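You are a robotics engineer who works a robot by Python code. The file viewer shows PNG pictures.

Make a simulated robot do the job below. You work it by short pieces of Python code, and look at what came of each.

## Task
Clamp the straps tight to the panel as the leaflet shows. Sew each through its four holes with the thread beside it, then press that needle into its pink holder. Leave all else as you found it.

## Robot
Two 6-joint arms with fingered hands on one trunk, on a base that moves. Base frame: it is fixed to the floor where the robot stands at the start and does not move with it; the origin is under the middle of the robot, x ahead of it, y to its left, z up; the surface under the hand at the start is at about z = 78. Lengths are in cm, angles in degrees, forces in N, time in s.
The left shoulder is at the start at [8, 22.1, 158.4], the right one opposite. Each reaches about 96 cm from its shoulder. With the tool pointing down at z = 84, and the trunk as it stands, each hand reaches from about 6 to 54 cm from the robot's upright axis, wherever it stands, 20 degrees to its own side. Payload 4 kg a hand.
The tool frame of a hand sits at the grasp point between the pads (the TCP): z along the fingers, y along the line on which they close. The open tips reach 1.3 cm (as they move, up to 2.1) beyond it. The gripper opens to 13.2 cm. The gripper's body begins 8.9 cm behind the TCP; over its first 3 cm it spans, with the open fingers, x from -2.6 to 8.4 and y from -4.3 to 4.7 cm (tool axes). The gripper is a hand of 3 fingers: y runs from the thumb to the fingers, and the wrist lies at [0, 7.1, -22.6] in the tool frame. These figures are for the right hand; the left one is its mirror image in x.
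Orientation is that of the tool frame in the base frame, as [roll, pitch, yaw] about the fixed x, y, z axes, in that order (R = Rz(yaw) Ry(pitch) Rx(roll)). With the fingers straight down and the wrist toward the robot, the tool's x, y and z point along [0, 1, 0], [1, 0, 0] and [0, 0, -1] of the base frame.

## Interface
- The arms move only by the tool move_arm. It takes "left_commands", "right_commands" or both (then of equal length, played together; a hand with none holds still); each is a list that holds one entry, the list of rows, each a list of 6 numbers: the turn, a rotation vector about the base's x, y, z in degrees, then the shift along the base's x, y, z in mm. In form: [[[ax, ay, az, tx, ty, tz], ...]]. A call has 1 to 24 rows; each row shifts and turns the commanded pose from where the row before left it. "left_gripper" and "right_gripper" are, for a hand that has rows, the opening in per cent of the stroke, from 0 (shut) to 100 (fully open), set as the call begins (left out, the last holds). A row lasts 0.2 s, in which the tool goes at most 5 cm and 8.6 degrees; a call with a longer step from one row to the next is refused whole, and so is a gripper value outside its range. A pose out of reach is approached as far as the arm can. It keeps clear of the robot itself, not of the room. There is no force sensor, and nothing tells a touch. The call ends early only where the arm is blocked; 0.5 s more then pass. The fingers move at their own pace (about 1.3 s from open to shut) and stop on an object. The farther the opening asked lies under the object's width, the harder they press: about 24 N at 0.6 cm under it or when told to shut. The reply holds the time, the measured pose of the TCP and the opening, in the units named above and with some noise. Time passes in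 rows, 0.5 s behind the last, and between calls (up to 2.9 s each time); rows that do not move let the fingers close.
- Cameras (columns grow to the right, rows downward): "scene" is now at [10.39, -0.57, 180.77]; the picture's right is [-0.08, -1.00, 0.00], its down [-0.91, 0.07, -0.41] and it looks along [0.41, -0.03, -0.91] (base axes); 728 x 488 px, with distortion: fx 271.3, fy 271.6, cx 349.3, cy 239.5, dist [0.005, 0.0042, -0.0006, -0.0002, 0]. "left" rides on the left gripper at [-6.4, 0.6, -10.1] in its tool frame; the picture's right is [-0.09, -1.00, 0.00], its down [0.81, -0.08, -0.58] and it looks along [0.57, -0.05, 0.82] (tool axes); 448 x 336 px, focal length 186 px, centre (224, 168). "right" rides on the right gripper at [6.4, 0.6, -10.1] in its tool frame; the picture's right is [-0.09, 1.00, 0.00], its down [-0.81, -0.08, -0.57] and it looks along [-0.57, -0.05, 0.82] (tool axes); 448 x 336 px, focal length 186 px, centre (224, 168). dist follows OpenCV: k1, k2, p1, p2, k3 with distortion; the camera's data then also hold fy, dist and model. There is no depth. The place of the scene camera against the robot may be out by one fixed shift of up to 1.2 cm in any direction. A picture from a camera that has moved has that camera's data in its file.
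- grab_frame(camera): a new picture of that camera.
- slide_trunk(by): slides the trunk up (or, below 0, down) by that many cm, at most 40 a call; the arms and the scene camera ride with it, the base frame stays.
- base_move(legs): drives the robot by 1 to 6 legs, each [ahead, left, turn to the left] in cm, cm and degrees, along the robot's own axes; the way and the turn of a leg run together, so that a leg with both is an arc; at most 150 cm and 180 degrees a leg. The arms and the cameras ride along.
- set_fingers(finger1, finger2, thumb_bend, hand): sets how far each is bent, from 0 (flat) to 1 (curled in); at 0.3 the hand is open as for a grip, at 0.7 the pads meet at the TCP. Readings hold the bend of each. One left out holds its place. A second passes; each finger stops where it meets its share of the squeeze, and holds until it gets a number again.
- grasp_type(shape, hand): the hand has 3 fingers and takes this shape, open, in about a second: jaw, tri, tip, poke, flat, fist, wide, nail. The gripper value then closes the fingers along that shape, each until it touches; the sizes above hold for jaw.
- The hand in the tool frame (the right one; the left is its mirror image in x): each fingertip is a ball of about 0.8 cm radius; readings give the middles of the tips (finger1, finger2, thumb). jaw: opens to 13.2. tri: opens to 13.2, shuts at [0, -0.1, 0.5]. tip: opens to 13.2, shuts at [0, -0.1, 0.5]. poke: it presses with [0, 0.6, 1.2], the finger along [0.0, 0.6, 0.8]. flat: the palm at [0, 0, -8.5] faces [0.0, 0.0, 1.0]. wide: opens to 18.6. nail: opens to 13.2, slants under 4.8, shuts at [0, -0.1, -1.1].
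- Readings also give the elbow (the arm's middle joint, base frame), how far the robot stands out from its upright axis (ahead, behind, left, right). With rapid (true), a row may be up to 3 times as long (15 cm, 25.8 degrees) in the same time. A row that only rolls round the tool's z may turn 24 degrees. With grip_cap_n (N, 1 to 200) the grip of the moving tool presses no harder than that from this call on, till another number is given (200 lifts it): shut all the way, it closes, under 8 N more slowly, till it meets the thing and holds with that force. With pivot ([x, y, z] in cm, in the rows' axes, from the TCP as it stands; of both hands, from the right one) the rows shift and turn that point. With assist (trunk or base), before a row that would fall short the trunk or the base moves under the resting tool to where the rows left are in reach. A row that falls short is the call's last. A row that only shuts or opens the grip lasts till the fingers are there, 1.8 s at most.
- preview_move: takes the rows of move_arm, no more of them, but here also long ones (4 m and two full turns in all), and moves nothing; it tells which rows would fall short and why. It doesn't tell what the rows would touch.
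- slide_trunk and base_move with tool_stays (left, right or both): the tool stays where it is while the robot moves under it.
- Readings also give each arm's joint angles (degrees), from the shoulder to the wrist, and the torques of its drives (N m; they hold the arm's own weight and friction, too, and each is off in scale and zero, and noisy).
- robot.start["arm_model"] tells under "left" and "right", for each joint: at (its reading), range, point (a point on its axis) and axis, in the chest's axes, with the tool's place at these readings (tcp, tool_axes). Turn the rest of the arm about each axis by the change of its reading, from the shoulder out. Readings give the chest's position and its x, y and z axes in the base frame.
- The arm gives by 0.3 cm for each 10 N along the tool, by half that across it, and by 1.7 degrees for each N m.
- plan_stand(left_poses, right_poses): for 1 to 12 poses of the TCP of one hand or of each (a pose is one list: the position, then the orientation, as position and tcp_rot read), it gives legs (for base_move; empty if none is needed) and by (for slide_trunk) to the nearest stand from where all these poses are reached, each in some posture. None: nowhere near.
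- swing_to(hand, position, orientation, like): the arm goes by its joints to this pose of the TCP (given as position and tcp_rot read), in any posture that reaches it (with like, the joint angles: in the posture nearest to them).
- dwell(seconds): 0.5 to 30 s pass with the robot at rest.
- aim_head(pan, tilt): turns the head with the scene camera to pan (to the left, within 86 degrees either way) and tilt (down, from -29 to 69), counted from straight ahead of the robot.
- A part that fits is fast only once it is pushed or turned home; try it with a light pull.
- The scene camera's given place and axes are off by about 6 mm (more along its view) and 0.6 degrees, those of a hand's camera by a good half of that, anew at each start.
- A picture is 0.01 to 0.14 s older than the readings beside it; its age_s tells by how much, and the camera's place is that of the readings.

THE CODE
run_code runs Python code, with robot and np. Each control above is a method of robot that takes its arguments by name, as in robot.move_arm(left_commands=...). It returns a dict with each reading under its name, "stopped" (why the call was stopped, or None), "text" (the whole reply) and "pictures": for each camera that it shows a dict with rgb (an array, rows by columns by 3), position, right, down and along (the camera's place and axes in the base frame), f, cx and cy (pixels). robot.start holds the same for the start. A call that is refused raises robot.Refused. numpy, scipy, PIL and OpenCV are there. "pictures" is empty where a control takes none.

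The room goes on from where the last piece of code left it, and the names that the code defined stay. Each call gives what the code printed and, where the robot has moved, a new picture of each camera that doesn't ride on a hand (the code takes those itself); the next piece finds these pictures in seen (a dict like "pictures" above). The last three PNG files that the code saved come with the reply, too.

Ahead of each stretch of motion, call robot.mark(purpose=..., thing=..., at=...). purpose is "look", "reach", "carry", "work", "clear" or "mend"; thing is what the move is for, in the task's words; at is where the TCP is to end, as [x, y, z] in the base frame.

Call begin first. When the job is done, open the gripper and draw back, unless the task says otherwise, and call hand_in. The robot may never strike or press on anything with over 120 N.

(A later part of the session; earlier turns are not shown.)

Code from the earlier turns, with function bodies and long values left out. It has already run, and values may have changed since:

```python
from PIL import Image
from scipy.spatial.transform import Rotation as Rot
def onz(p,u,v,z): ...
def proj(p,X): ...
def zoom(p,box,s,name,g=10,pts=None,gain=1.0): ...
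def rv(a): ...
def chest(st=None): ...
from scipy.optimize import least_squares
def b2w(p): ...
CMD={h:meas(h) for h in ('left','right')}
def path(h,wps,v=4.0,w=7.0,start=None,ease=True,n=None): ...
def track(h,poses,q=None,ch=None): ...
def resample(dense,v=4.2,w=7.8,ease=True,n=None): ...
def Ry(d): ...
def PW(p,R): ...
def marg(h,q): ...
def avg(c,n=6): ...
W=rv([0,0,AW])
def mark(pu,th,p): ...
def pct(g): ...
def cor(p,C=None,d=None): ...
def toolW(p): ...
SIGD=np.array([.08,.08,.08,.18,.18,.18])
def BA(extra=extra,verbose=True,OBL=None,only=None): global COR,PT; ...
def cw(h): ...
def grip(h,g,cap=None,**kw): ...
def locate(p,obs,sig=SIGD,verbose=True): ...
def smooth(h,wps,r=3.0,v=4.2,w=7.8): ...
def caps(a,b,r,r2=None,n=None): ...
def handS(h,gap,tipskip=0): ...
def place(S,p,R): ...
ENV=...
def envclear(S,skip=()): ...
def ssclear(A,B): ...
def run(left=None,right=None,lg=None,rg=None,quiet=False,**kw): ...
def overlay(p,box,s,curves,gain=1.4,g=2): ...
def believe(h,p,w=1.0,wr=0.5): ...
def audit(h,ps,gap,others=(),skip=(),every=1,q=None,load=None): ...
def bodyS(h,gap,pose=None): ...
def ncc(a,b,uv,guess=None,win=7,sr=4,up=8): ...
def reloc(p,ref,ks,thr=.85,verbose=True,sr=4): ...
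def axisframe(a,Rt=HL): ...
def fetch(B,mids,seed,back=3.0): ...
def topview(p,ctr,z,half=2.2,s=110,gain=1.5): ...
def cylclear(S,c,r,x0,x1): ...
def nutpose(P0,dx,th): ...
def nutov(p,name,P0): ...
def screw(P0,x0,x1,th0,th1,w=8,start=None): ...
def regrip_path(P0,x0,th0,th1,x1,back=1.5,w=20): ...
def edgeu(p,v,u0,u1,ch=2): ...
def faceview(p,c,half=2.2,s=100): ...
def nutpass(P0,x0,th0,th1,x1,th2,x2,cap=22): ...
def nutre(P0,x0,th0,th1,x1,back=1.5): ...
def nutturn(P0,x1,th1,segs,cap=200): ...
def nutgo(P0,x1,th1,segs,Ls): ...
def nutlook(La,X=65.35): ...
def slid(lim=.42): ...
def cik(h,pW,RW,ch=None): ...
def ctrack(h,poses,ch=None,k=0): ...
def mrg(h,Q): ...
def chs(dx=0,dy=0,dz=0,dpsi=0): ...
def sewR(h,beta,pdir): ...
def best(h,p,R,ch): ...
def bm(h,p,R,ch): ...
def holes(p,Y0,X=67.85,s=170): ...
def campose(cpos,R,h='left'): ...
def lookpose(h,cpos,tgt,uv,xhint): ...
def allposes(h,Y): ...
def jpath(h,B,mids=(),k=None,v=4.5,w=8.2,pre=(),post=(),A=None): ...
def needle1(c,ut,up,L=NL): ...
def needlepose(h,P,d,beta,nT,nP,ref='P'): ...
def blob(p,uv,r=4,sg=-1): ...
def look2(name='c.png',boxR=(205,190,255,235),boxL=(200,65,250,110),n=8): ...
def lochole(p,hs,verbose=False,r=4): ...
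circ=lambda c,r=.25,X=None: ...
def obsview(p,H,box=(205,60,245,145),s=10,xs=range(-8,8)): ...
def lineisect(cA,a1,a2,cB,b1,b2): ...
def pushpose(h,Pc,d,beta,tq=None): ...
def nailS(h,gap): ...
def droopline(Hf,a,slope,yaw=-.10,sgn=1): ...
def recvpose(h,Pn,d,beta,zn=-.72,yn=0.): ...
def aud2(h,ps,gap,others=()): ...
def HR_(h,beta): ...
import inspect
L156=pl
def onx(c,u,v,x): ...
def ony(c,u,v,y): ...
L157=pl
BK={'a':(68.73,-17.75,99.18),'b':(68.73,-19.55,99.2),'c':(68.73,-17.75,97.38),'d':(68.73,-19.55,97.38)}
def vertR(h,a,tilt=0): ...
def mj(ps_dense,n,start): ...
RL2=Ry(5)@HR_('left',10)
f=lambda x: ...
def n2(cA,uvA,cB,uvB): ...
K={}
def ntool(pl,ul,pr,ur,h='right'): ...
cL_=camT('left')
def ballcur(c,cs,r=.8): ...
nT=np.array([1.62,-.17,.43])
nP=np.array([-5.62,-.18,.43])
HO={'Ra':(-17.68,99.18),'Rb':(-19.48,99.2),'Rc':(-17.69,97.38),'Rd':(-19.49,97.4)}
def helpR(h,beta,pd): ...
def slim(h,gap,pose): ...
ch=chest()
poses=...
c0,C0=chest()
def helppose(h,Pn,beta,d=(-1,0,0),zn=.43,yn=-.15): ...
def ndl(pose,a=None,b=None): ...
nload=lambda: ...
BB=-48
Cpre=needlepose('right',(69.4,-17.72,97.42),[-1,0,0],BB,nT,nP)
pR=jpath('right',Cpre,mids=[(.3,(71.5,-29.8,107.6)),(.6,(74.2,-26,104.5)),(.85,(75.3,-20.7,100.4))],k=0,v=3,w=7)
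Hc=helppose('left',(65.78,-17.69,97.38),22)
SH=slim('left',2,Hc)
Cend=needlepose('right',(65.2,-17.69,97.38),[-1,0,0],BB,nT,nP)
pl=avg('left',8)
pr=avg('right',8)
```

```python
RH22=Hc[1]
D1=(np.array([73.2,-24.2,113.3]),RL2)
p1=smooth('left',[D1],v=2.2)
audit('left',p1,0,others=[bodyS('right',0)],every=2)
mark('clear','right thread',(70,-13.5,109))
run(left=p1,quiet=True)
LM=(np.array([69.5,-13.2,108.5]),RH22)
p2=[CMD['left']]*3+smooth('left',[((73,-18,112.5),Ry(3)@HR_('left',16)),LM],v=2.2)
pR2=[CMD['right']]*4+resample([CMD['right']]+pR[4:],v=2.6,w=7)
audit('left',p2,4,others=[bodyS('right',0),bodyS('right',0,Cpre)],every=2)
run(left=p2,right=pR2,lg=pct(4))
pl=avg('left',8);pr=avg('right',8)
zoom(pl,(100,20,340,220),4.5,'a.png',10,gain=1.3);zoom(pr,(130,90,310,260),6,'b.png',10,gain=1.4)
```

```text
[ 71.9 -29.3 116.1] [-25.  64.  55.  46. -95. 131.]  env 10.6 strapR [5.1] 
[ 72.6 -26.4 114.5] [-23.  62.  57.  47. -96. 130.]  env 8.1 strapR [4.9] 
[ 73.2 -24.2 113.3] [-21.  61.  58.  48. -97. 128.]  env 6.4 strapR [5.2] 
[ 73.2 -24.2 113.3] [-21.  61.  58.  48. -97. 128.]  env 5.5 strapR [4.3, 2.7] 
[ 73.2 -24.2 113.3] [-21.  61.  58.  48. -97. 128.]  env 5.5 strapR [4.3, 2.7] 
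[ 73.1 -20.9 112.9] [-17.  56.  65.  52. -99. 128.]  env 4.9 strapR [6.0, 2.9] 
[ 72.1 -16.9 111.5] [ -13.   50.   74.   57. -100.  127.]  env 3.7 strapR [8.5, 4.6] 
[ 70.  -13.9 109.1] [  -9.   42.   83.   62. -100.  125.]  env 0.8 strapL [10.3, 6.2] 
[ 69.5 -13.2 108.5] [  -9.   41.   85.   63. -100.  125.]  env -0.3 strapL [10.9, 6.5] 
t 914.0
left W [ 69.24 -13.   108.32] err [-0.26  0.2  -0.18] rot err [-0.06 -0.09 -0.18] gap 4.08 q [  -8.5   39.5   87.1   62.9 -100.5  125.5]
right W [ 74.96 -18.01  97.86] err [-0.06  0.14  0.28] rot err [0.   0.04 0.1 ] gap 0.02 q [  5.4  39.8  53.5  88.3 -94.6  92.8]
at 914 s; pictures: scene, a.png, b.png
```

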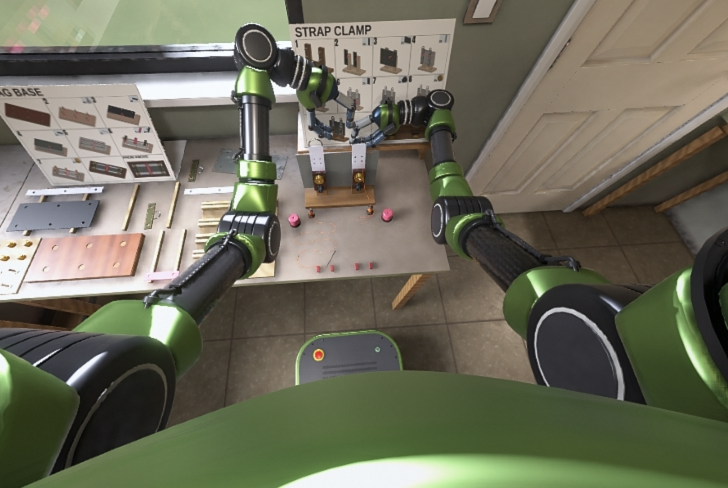

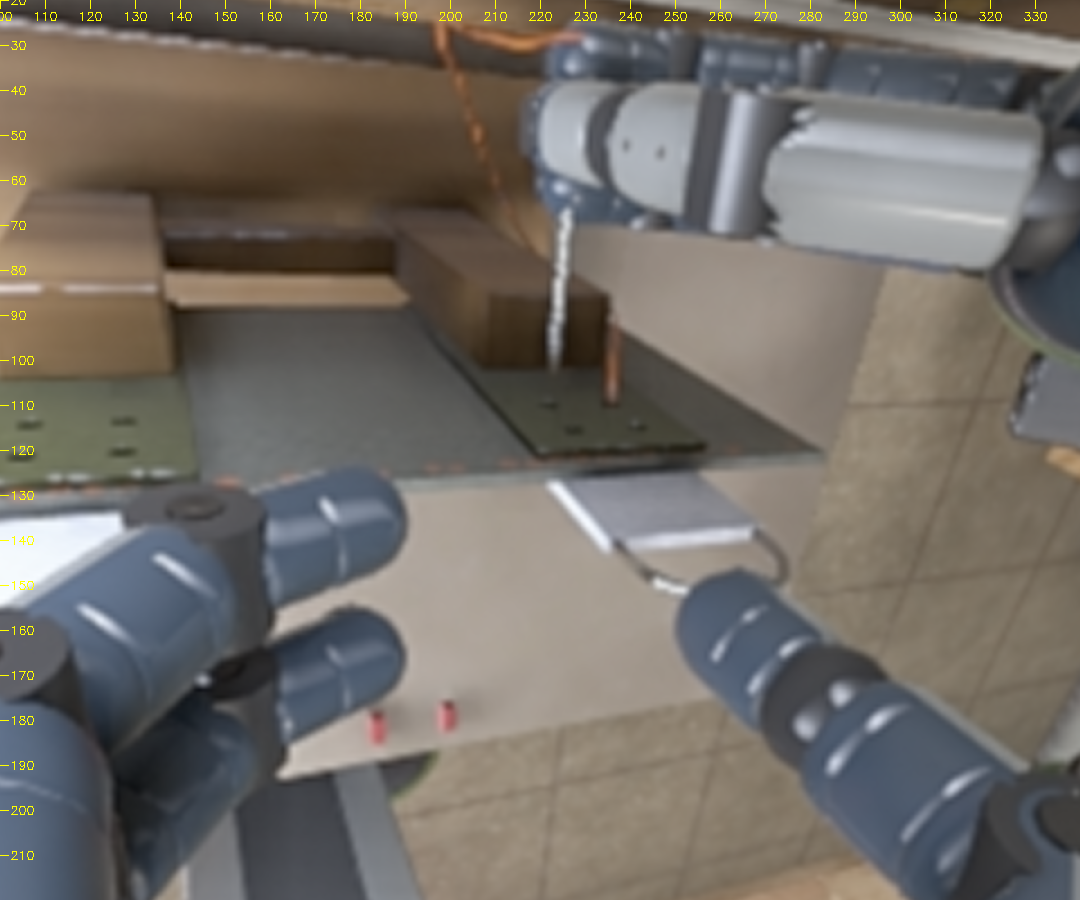

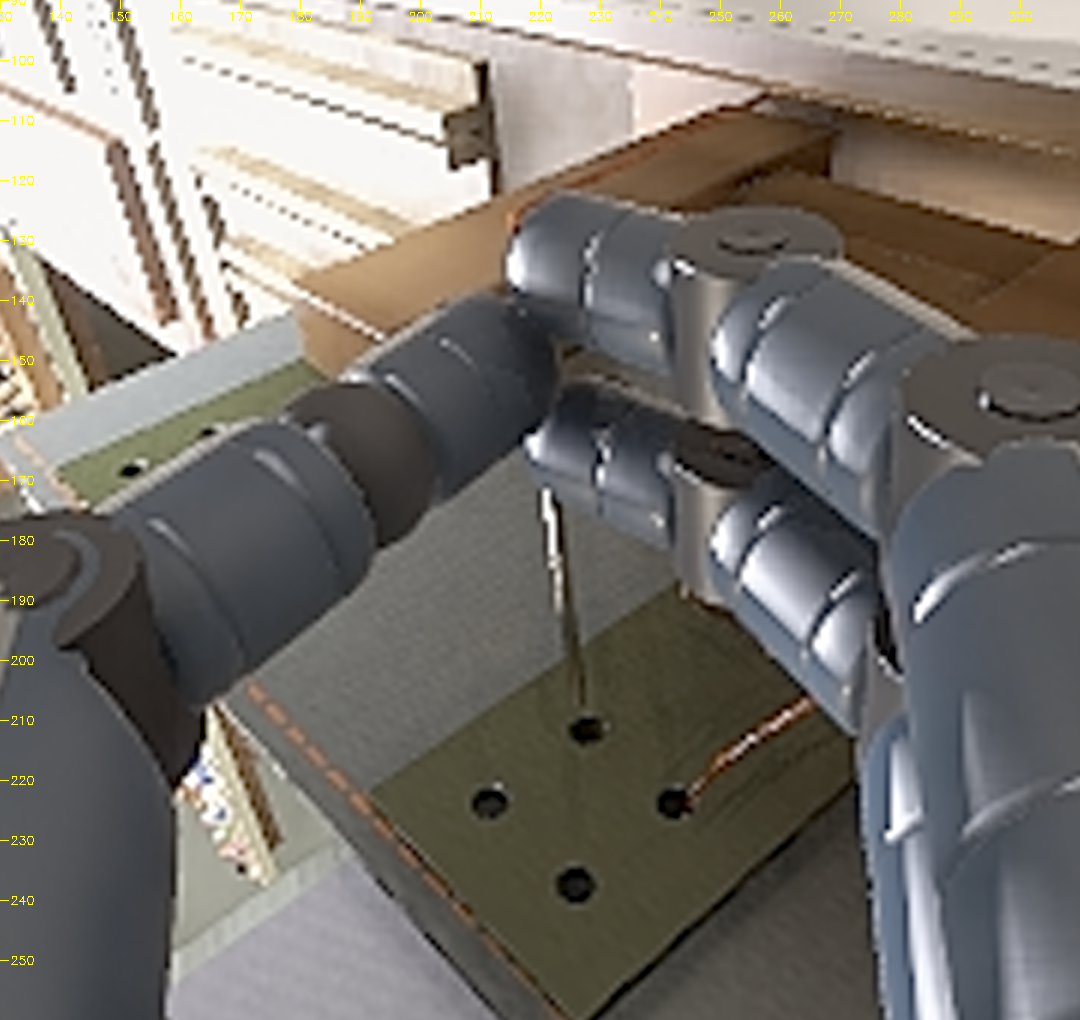

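```python
for k,v in BK.items(): PT['bR'+k]=np.array(v)
K['c0']=(pl,pr)
def loch(p,keys,extra=None,r=4,guess=None,verbose=True):
    p['d']=np.zeros(6)
    for it in range(3):
        g=proj(cor(p),np.array([PT[k] for k in keys])) if (it or guess is None) else np.array(guess,float)
        o={k:blob(p,x,r) for k,x in zip(keys,g)}
        if extra:o.update(extra)
        locate(p,o,verbose=verbose and it==2)
    return o
o=loch(pr,['bRa','bRb','bRc','bRd'],guess=[(211.5,223.7),(226,237.5),(227.7,211.5),(242.3,223.7)]);print(o)
o=loch(pl,['bRa','bRb','bRc'],r=3,guess=[(227.5,115.5),(241.8,114.6),(222,109.7)]);print(o)
cl,cr=cor(pl),cor(pr);print(toolW(pr)[0],cw('right')[0],toolW(pl)[0],cw('left')[0])
T_,P_=ndl(toolW(pr));print(T_,P_)
ln=np.array([P_+(T_-P_)*s for s in np.linspace(0,1,15)])
a=overlay(pl,(205,60,250,125),14,[(proj(cl,ln),(255,0,0)),(proj(cl,np.array([PT['bR'+k] for k in 'abcd'])),(0,255,0))],gain=1.4,g=5)
b=overlay(pr,(205,175,250,240),14,[(proj(cr,ln),(255,0,0)),(proj(cr,np.array([PT['bR'+k] for k in 'abcd'])),(0,255,0))],gain=1.7,g=5)
Image.fromarray(np.hstack([a,b])).save('a.png')
```

```text
locate [ 0.   -0.11 -0.24  0.02 -0.07  0.05] res px [ 0.2  0.1  0.2  0.  -0.   0.1  0.1 -0.3]
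{'bRa': array([211.5 , 223.79]), 'bRb': array([225.81, 237.48]), 'bRc': array([227.64, 211.73]), 'bRd': array([242.36, 223.85])}
locate [ 0.09 -0.09  0.01 -0.06 -0.06  0.04] res px [ 0.6 -0.1  0.  -0.2 -0.2  0.1]
{'bRa': array([227.53, 115.57]), 'bRb': array([242.43, 115.  ]), 'bRc': array([222.48, 110.07])}
[ 74.95 -18.12  97.63] [ 75.02 -18.15  97.58] [ 69.32 -13.1  108.34] [ 69.5 -13.2 108.5]
[ 76.57 -17.68  97.47] [ 69.33 -17.7   97.46]
at 914 s; pictures: a.png
```

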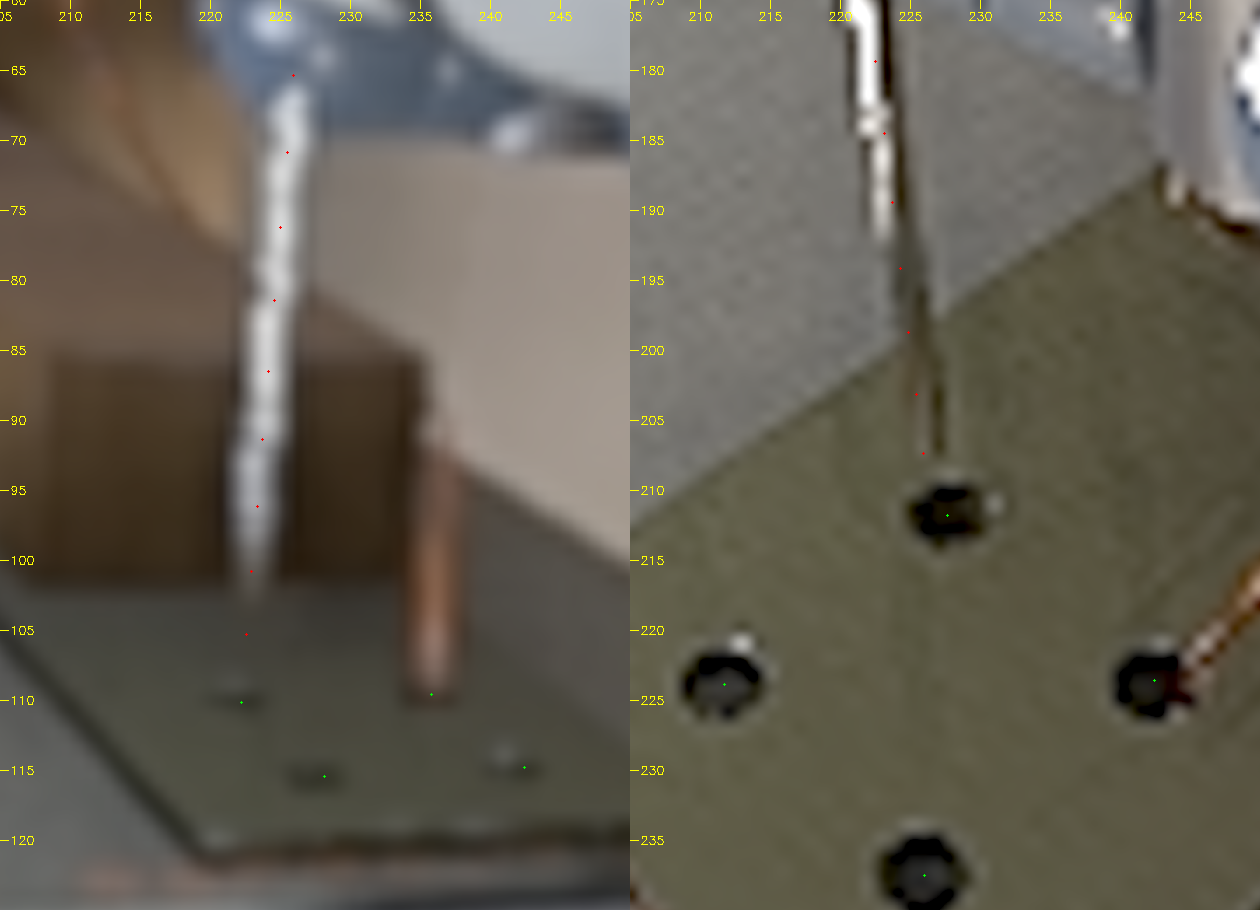

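```python
for s,yc in (('R',-18.55),('L',-6.85)):
    ENV['strap'+s]=((67.85,yc-2.05,85.8),(68.2,yc+2.05,105.8))
    ENV['ring1'+s]=((67.85,yc-1.7,105),(68.2,yc+1.7,106.6));ENV['ring2'+s]=((67.85,yc-1.05,105),(68.2,yc+1.05,107.35))
def chk(h,ps,gap,others=(),load=None,skip=(),lim=0.0,lskip=None):
    """smallest clearances along a path (half steps too)"""
    d=[CMD[h]]+list(ps);S0=handS(h,gap);m=(9,'');mo=9;ml=(9,'')
    for a,b in zip(d[:-1],d[1:]):
        for f in (.5,1):
            p=b2w(a[0]+f*(b[0]-a[0]));R=W.T@rv(f*Rot.from_matrix(b[1]@a[1].T).as_rotvec())@a[1];S=place(S0,p,R)
            e=envclear(S,skip)
            if e[0]<m[0]:m=(round(e[0],2),e[1],p.round(1))
            for o in others: mo=min(mo,ssclear(S,o))
            if load is not None:
                e=envclear(place(load,p,R),skip if lskip is None else lskip)
                if e[0]<ml[0]:ml=(round(e[0],2),e[1],p.round(1))
    Q,E=track(h,ps);mq=min(marg(h,q) for q in Q)
    print(h,len(ps),'rows env',m,'other %.1f'%mo,'load',ml,'margin %.0f'%mq,'err %.2f'%E.max())
    return m[0]>=lim and mo>=lim and ml[0]>=lim and E.max()<.2 and mq>1.5
believe('left',pl);believe('right',pr)
Hc=helppose('left',(65.55,-17.69,97.38),22)
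pL=smooth('left',[((65.6,-14.0,108.8),Hc[1]),((64.9,-16.6,101.5),Hc[1]),Hc],r=3,v=2.4)
chk('left',pL,3,others=[bodyS('right',0)]);chk('left',pL,2,others=[bodyS('right',0)])
```

```text
left 8 rows env (np.float64(0.25), 'panelJ', array([ 65.6, -17.4,  97.7])) other 4.6 load (9, '') margin 14 err 0.00
left 8 rows env (np.float64(0.25), 'panelJ', array([ 65.6, -17.4,  97.7])) other 4.6 load (9, '') margin 14 err 0.00
at 914 s; pictures: none, as the robot has not moved
```

```python
def cpose(h,P,d,beta): return needlepose(h,P,d,beta,nT,nP)
C1=cpose('right',(67.95,-17.70,97.40),[-1,0,0],BB)
pR=path('right',[PW(*cpose('right',(69.0,-17.70,97.40),[-1,0,0],BB)),PW(*C1)],v=.2,n=8)
mark('work','right needle through hole c',C1[0])
run(left=pL,right=pR,lg=pct(2.0))
def both(hs=('left','right'),n=8): return [avg(h,n) for h in hs]
pl,pr=both()
zoom(pl,(150,60,290,200),7,'a.png',10,gain=1.4);zoom(pr,(190,120,270,240),9,'b.png',10,gain=1.6)
```

```text
t 916.5
left W [ 65.71 -17.43  97.76] err [ 0.16 -0.04  0.04] rot err [ 0.    0.27 -0.05] gap 2.09 q [-13.7  28.6  86.9  59.4 -91.3 118.3]
right W [ 73.52 -18.18  97.58] err [-0.05 -0.05  0.02] rot err [0.07 0.05 0.16] gap 0.02 q [  5.5  36.9  58.3  88.5 -94.8  94.8]
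at 917 s; pictures: scene, a.png, b.png
```

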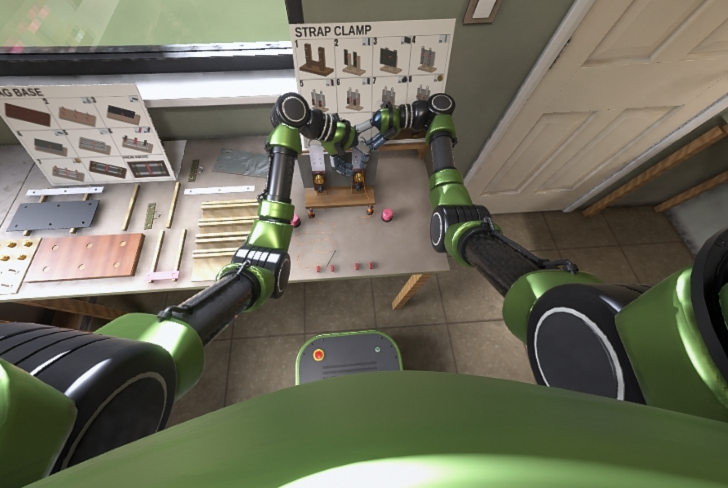

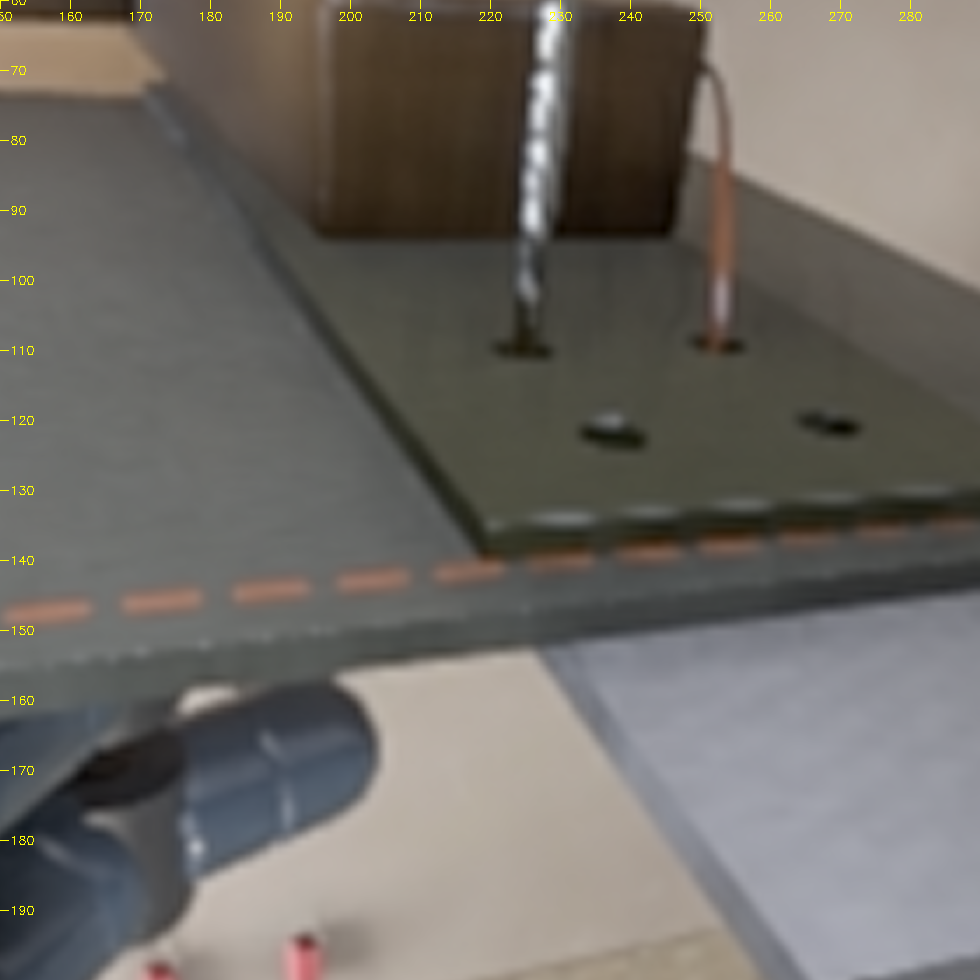

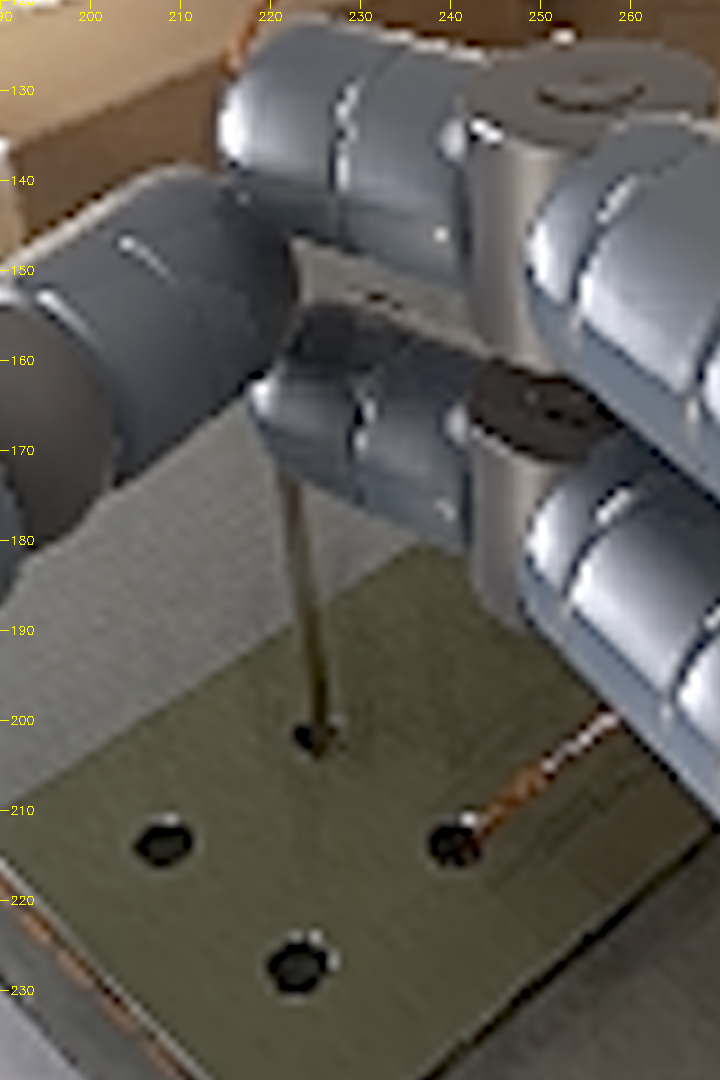

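```python
K['c1']=(pl,pr)
o=loch(pr,['bRa','bRb','bRd'],guess=[(208,213.7),(223,227.5),(240,213.7)]);print(toolW(pr)[0],cw('right')[0],ndl(toolW(pr)))
zoom(pl,(185,50,285,145),11,'a.png',5,gain=1.6)
pl['d']=np.zeros(6)
PT['RpF_L']=np.array([68.73,-16.66,94.4]);PT['RpF_R']=np.array([68.73,-20.68,94.4]);PT['RpB_L']=np.array([70.8,-16.66,94.4]);PT['RpB_R']=np.array([70.8,-20.68,94.4])
print(proj(cor(pl),np.array([PT[k] for k in ('bRa','bRb','bRc','bRd','RpF_L','RpF_R','RpB_L','RpB_R')])).round(1))
```

```text
locate [ 0.08  0.05 -0.08  0.01 -0.03 -0.01] res px [-0.   0.   0.1  0.   0.  -0.4]
[ 73.61 -18.13  97.5 ] [ 73.57 -18.13  97.56] (array([ 75.23, -17.7 ,  97.34]), array([ 67.99, -17.71,  97.34]))
[[239.9 123.5]
 [269.6 121.7]
 [226.3 111.4]
 [253.2 110.3]
 [194.6  96.9]
 [246.9  96.5]
 [194.8  62. ]
 [251.9  65.4]]
at 917 s; pictures: a.png
```

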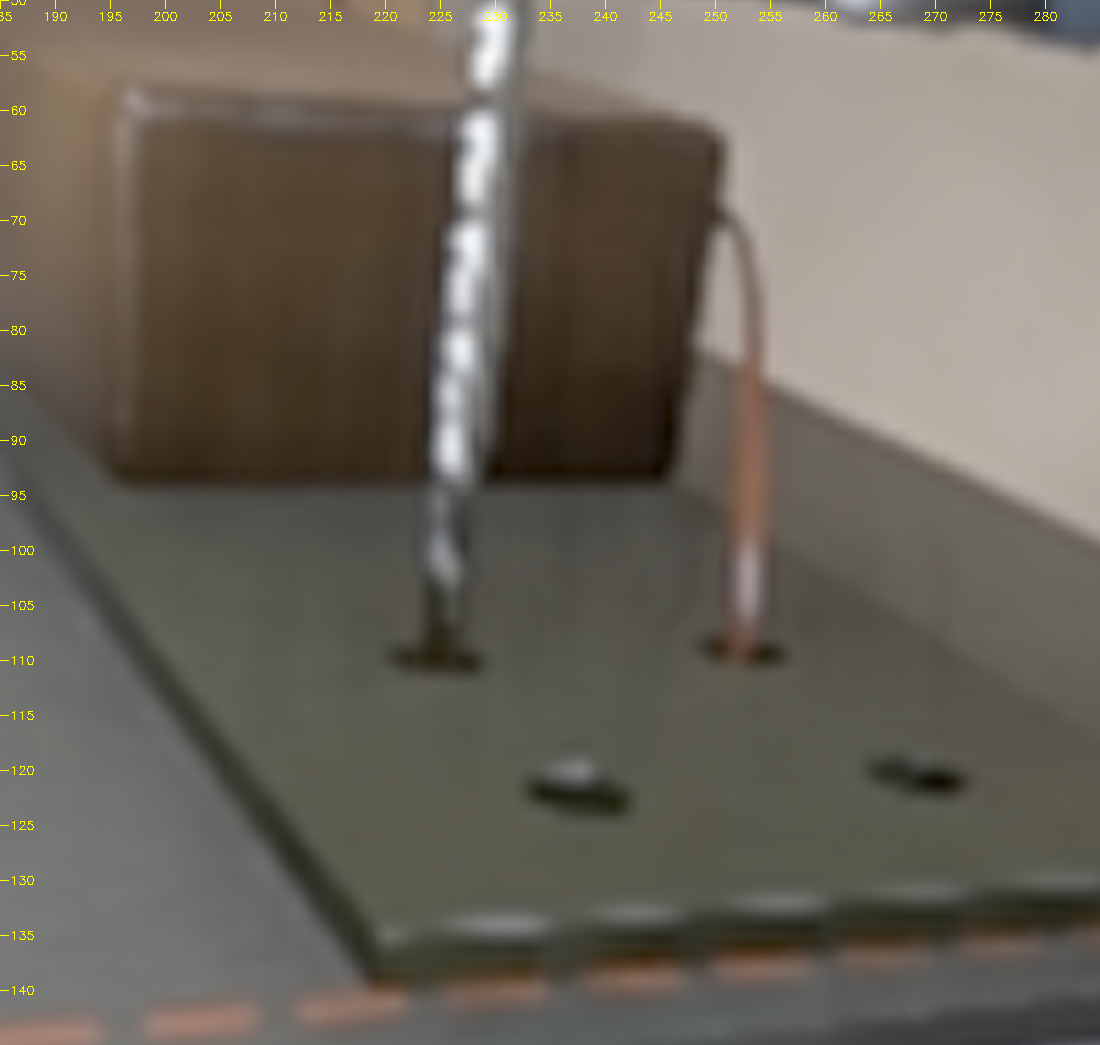

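```python
zoom(pl,(0,20,448,200),3,'a.png',20,gain=1.5)
zoom(K['c0'][0],(60,50,300,150),5.5,'b.png',10,gain=1.5)
zoom(pr,(100,120,320,300),5.5,'c.png',10,gain=1.4)
```

```text
at 917 s; pictures: a.png, b.png, c.png
```

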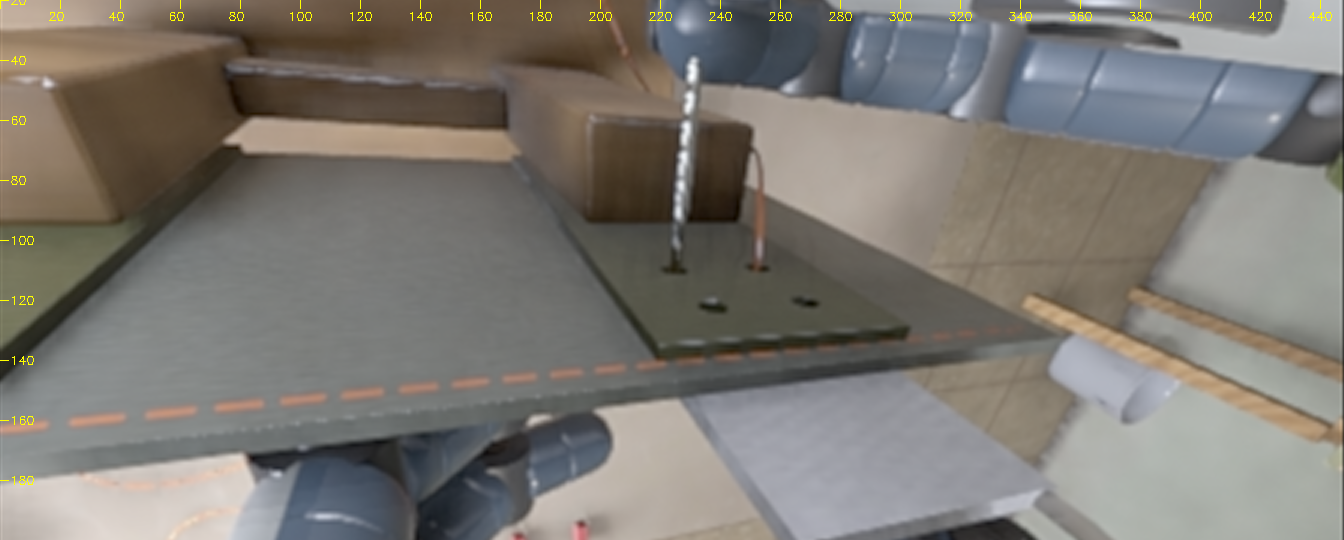

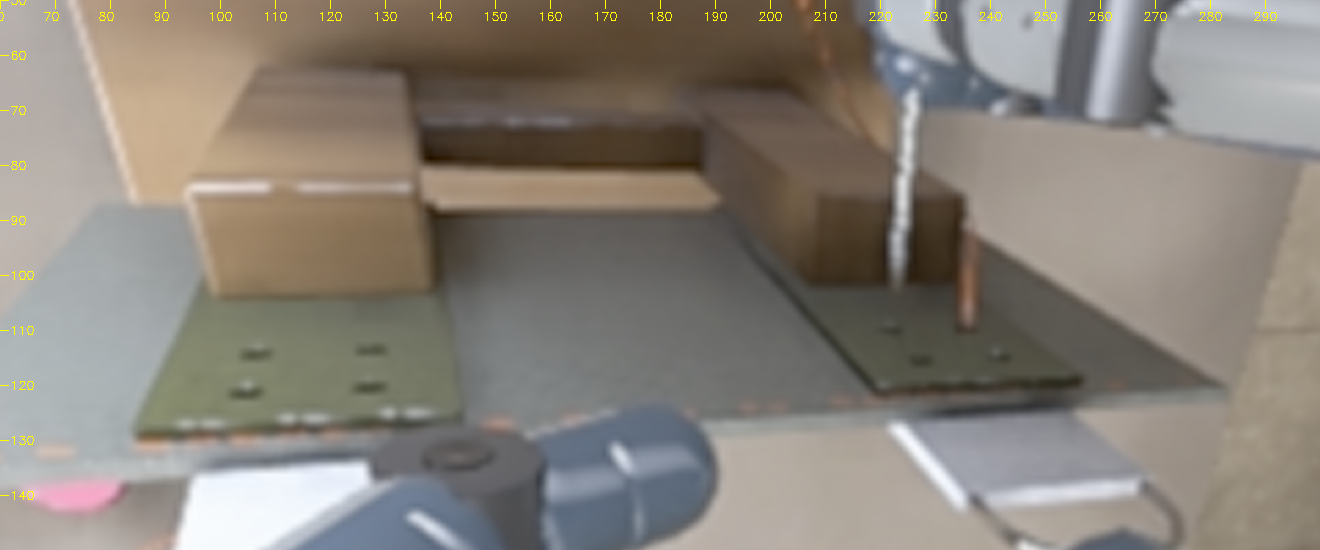

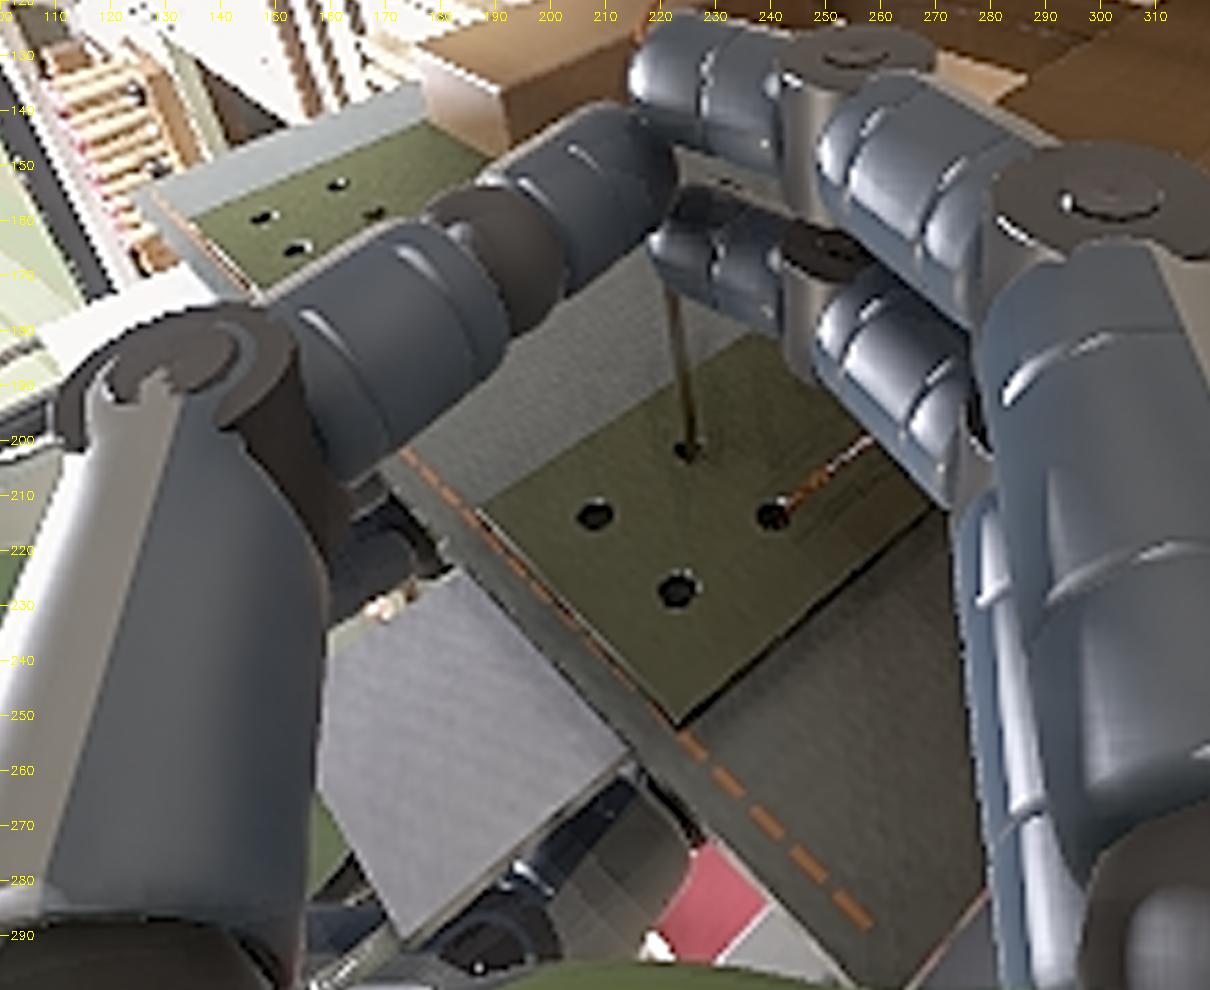

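```python
c0l,c0r=K['c0'];c1l,c1r=K['c1']
OBSB=[(c1l,{'bRa':(237.6,122),'bRb':(268.3,120.6),'bRc':(224.6,109.9),'bRd':(252.5,109.2),'RpF_L':(195.3,94),'RpF_R':(245.7,93.7),'RpB_L':(196.3,58.7),'RpB_R':(250.7,61.8),'RsL':(219.5,135.5),'RsR':(302.3,129),'LpF_R':(38.5,93.5),'LpB_R':(16.3,48)}),
(c0l,{'bRa':(227.5,115.5),'bRb':(242.2,114.8),'bRc':(222.2,110),'LpB_L':(94.3,84),'LpB_R':(135.5,83.7),'LpF_L':(99,103.7),'LpF_R':(138.6,103),'RpB_L':(208.6,85.3),'RpF_L':(208,101.7),'RpB_R':(235,85.3),'bLc':(106.5,114.2),'bLd':(127.3,113.4),'bLa':(104.6,121),'bLb':(127,120.3),'RsL':(219,120.3),'RsR':(256.7,118.5)}),
(c1r,{'bRa':tuple(blob(c1r,(208,213.7))),'bRb':tuple(blob(c1r,(223,227.5))),'bRd':(240.2,213.8),'bLc':(161.3,153.5),'bLa':(147.4,159.5),'bLd':(168,158.9),'bLb':(153.7,165.4),'RsL':(186.8,212.5),'RsR':(223,251.5),'LpB_L':(176.5,128.5),'LpB_R':(191,136),'LpF_L':(177.5,142.3)}),
(c0r,{'bRa':(211.5,223.8),'bRb':(225.8,237.5),'bRc':(227.64,211.73),'bRd':(242.3,223.85),'RsL':(191,222.7),'RsR':(226.2,259.5)}),
(L157,{'RpB_R':(231.5,145.7),'bRd':(211,196.3),'bRc':(183.5,194.3),'bRb':(208.7,219.8),'bRa':(178.7,217.3),'RpF_R':(229.5,166.5)}),
(L156,{'RpB_R':(218.8,128.2),'LpB_L':(36.2,145.7),'LpB_R':(94,139.7),'LpF_L':(47.3,166.3),'bRd':(219,159),'bRb':(226.5,168.8),'bRa':(209,172.2),'bLc':(53,187.5),'bLa':(46.3,203.8),'RsL':(198.5,183.5)})]
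def model(x):
    yR,zR,aR,yL,zL,aL,pt,pyR,pyL,pw,pz,px,sw,sh=x[:14];M={}
    for s,y,z,a in (('R',yR,zR,aR),('L',yL,zL,aL)):
        f=lambda u,v:np.array([68.73,y+u-a*v,z+v+a*u])
        for k,u,v in (('a',1,1),('b',-1,1),('c',1,-1),('d',-1,-1)): M['b'+s+k]=f(u*pt/2,v*pt/2)
        M[s+'sL']=f(sw/2,sh);M[s+'sR']=f(-sw/2,sh)
    for s,y in (('R',pyR),('L',pyL)):
        for k,X in (('F',68.73),('B',px)): M[s+'p'+k+'_L']=np.array([X,y+pw/2,pz]);M[s+'p'+k+'_R']=np.array([X,y-pw/2,pz])
    return M
x0=np.array([-18.65,98.28,0,-6.6,98.28,0,1.8,-18.66,-6.67,3.95,94.4,70.8,4.4,2.3]);sx=np.array([.05,.03,.02,.3,.1,.02,.03,.15,.15,.1,.1,.15,.3,.3])
def res(x):
    M=model(x);r=[(x[:14]-x0)/sx]
    for i,(p,o) in enumerate(OBSB):
        d=x[14+6*i:20+6*i];r+=[d/SIGD,((proj(cor(p,None,d),np.array([M[k] for k in o]))-np.array(list(o.values())))/.5).ravel()]
    return np.concatenate(r)
s=least_squares(res,np.r_[x0,np.zeros(6*len(OBSB))],loss='soft_l1',f_scale=2);print(s.x[:14].round(3),SIGD);MB=model(s.x)
cov=np.linalg.inv(s.jac.T@s.jac);print(np.sqrt(np.diag(cov))[:20].round(3))
for i,(p,o) in enumerate(OBSB):
    p['d']=s.x[14+6*i:20+6*i];print(p['d'].round(2),(proj(cor(p),np.array([MB[k] for k in o]))-np.array(list(o.values()))).round(1).ravel())
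print(toolW(c1l)[0],cw('left')[0]);print(ndl(toolW(c1r)))
```

```text
[-18.56  98.32  -0.02  -6.56  98.29  -0.01   1.8  -18.79  -6.66   3.85  94.22  70.78   4.53   2.07] [0.08 0.08 0.08 0.18 0.18 0.18]
[0.04 0.03 0.01 0.05 0.04 0.01 0.01 0.04 0.05 0.03 0.05 0.02 0.03 0.02 0.02 0.04 0.04 0.15 0.22 0.11]
[-0.14 -0.12 -0.08 -0.05  0.52 -0.03] [-0.3  0.4 -0.2  0.1 -0.3 -0.1 -0.4 -0.2  0.3 -0.1  0.1  0.1 -0.3  0.4  0.1  0.9  0.1 -0.5  0.8 -0.6 -0.   0.9  0.3 -0.7]
[ 0.1  -0.05  0.08  0.08  0.06  0.13] [ 0.2 -0.2 -0.2 -0.  -0.1 -0.  -0.8 -0.4 -0.3  0.5  0.4  0.4 -0.2  0.4 -0.5  0.  -0.6  0.4  1.   0.4  0.2 -0.2  0.  -0.   0.1  0.1  0.  -0.2  0.9
 -0.5  0.5 -0.6]
[ 0.09  0.14 -0.06 -0.17 -0.01 -0.02] [-0.2  0.1 -0.1  0.1  0.3 -0.  -0.1  0.2  0.1  0.2 -0.1 -0.1  0.  -0.  -0.3  0.2 -0.2 -0.6 -0.9 -0.4  0.9  0.2  1.7 -0.2]
[ 0.04 -0.06 -0.18 -0.05 -0.06 -0.  ] [ 0.2 -0.2  0.  -0.2  0.1  0.1 -0.  -0.1  0.2 -0.4 -0.1  0.6]
[-0.02  0.   -0.02  0.01  0.03 -0.02] [ 0.3 -0.1  0.   0.1  0.5 -0.   0.1 -0.3 -0.3  0.  -0.9  0.4]
[ 0.01 -0.06  0.04 -0.06  0.04  0.04] [ 0.4 -0.3  0.1 -0.2 -0.8  0.3  0.5  0.3  0.1  0.5 -0.2  0.3 -0.   0.1 -0.3 -0.2 -0.   0.   0.4 -0.8]
[ 65.57 -17.55  97.68] [ 65.55 -17.39  97.72]
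(array([ 75.24, -17.61,  97.36]), array([ 68.  , -17.63,  97.36]))
at 917 s; pictures: none, as the robot has not moved
```

```python
for k,v in MB.items(): PT[k]=v
believe('left',c1l);believe('right',c1r)
Hc=helppose('left',(65.72,-17.63,97.36),22);C2=cpose('right',(65.25,-17.63,97.37),[-1,0,0],BB)
print(Hc[0]-cw('left')[0],C2[0]-cw('right')[0])
mark('work','right needle through hole c',C2[0])
run(left=path('left',[PW(*Hc)],n=2),right=path('right',[PW(*C2)],v=.5))
pl,pr=both()
zoom(pl,(150,30,290,190),7,'a.png',10,gain=1.4);zoom(pr,(190,110,270,220),9,'b.png',10,gain=1.6)
```

```text
[0.15 0.23 0.03] [-2.75 -0.02  0.01]
t 918.8
left W [ 65.8  -17.35  97.7 ] err [ 0.08 -0.02  0.  ] rot err [ 0.02 -0.22  0.04] gap 2.09 q [-13.5  28.6  86.9  59.4 -91.3 117.8]
right W [ 70.76 -18.08  97.5 ] err [-0.11 -0.01 -0.03] rot err [ 0.05 -0.03  0.11] gap 0.02 q [  5.7  31.5  67.7  88.8 -95.   98.6]
at 919 s; pictures: scene, a.png, b.png
```

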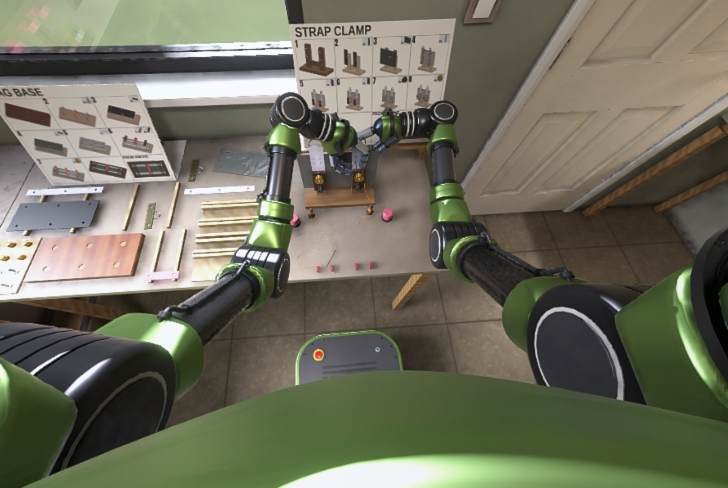

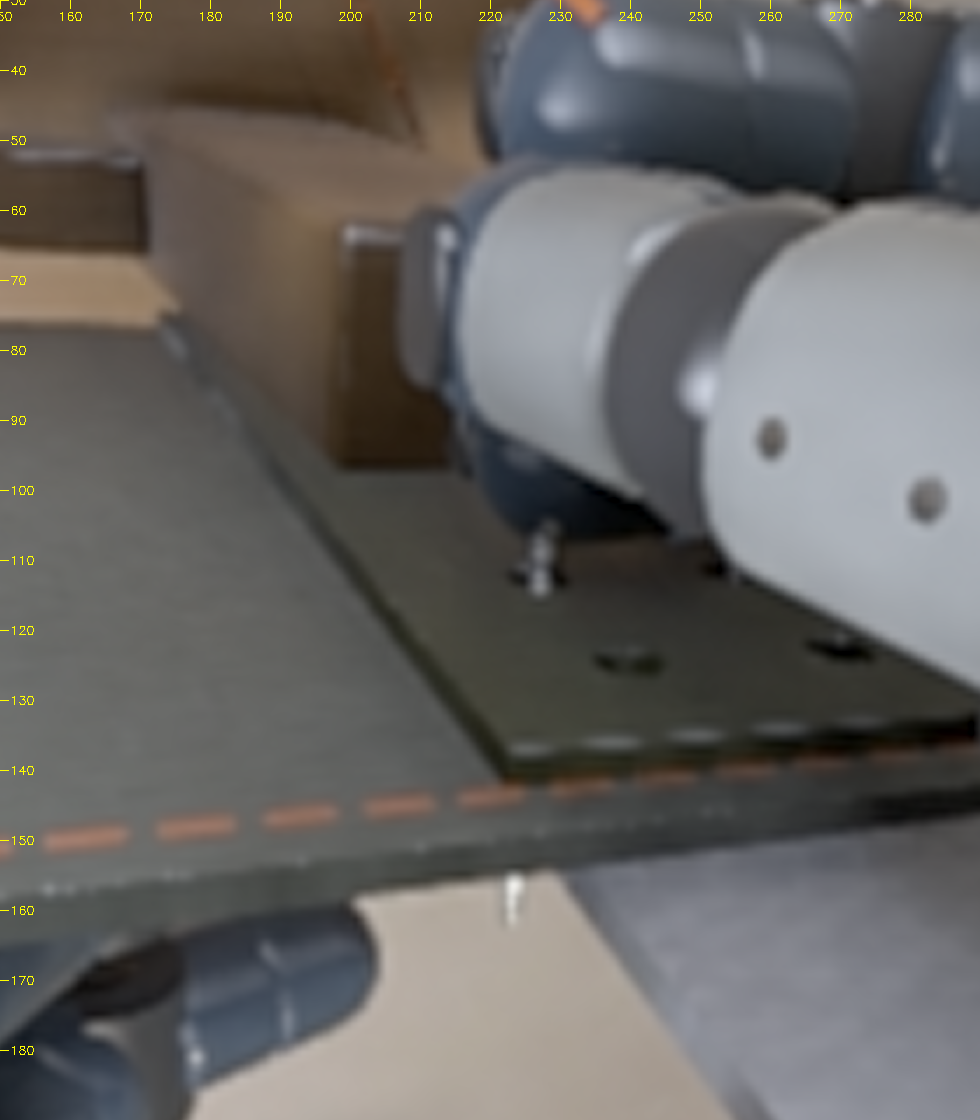

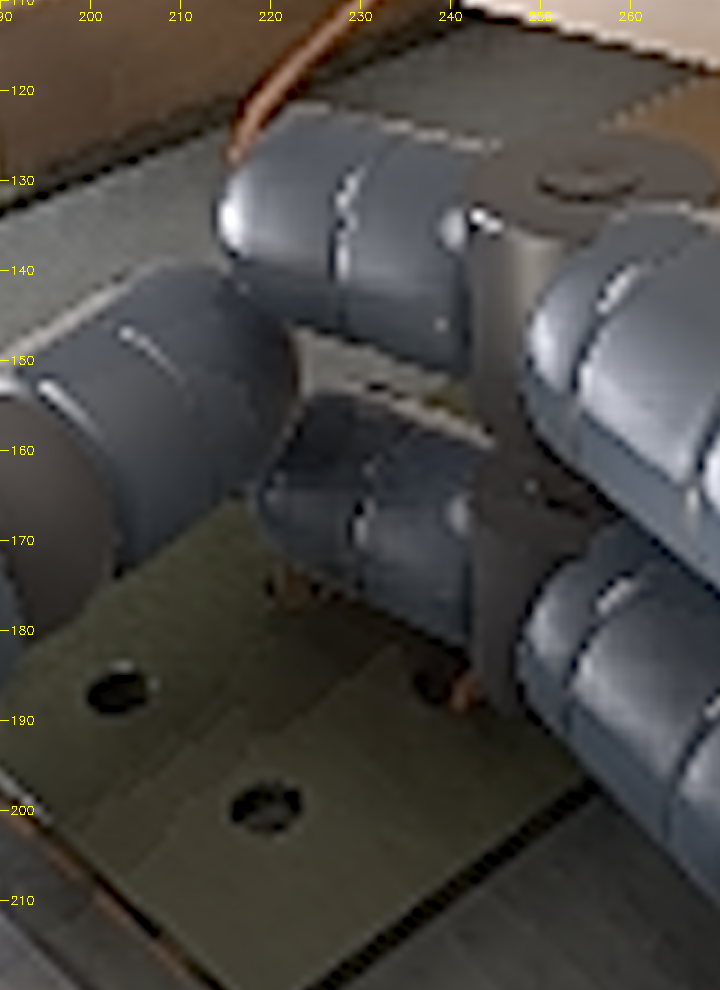

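```python
K['c2']=(pl,pr)
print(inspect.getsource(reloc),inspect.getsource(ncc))
```

```text
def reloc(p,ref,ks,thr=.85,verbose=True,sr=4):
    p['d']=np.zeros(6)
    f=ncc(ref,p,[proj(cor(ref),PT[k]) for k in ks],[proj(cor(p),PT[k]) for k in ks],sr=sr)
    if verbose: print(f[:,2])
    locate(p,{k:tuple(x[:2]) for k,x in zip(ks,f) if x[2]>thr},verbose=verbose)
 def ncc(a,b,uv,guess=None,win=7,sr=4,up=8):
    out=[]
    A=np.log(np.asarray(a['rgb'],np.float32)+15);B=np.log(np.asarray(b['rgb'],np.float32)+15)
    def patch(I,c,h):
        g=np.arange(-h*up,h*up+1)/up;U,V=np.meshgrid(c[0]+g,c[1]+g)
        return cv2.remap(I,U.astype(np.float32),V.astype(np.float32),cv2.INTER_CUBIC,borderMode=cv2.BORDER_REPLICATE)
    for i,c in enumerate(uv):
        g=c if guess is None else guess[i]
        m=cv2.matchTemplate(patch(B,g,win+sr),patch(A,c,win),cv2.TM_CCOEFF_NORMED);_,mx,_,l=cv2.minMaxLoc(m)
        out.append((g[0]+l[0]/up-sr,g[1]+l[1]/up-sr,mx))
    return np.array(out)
at 919 s; pictures: none, as the robot has not moved
```

```python
reloc(pl,c1l,['bRa','RpF_L','RsL','LpF_R','LpB_R','bRb'],thr=.8,sr=5)
o=loch(pr,['bRa','bRb'],guess=[(203,187),(219.5,199.8)])
tl,Rl=toolW(pl);print(tl,cw('left')[0],toolW(pr)[0],cw('right')[0])
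T_,P_=ndl(toolW(pr));print(T_,P_)
tt,pt_=Rl.T@(T_-tl),Rl.T@(P_-tl);print('in left tool',tt,pt_,'proj',proj(cL_,pt_))
for z in (.3,.43,.55): print(onz(cL_,223,162.3,z),onz(cL_,226.9,112.3,z))
print(Rl.T@(PT['bRc']-tl))
```

```text
[0.83 0.97 0.96 0.95 0.97 0.52]
locate [-0.05 -0.03 -0.04  0.02  0.14  0.03] res px [ 0.1 -0.2 -0.2  0.5  0.1 -0.2 -0.2 -0.2  0.2  0.3]
locate [ 0.03  0.06  0.06 -0.01  0.01 -0.02] res px [-0.1 -0.3 -0.1  0.2]
[ 65.74 -17.38  97.66] [ 65.72 -17.33  97.7 ] [ 70.79 -18.01  97.56] [ 70.87 -18.06  97.53]
[ 72.41 -17.57  97.4 ] [ 65.17 -17.59  97.4 ]
in left tool [-6.67 -0.09  0.33] [ 0.57 -0.09  0.32] proj [220.06 163.86]
[ 0.41 -0.28  0.3 ] [-3.03 -0.19  0.3 ]
[ 0.49 -0.29  0.43] [-2.98 -0.19  0.43]
[ 0.57 -0.3   0.55] [-2.94 -0.2   0.55]
[-2.99 -0.18  0.36]
at 919 s; pictures: none, as the robot has not moved
```

```python
mark('reach','right needle',cw('left')[0])
grip('left',0,cap=5)
pl,pr=both()
zoom(pl,(190,90,260,190),10,'a.png',10,gain=1.4);zoom(pr,(195,110,255,200),10,'b.png',10,gain=1.6)
pS=avg('scene',6);zoom(pS,(335,135,385,185),18,'c.png',10,gain=1.3)
```

```text
t 920.5 gap 0.02 [[-1.15, 0.6, 0.55], [1.26, 0.48, 0.43], [0.02, -0.89, 0.38]] [0.71, 0.71, 0.69]
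at 922 s; pictures: scene, a.png, b.png, c.png
```

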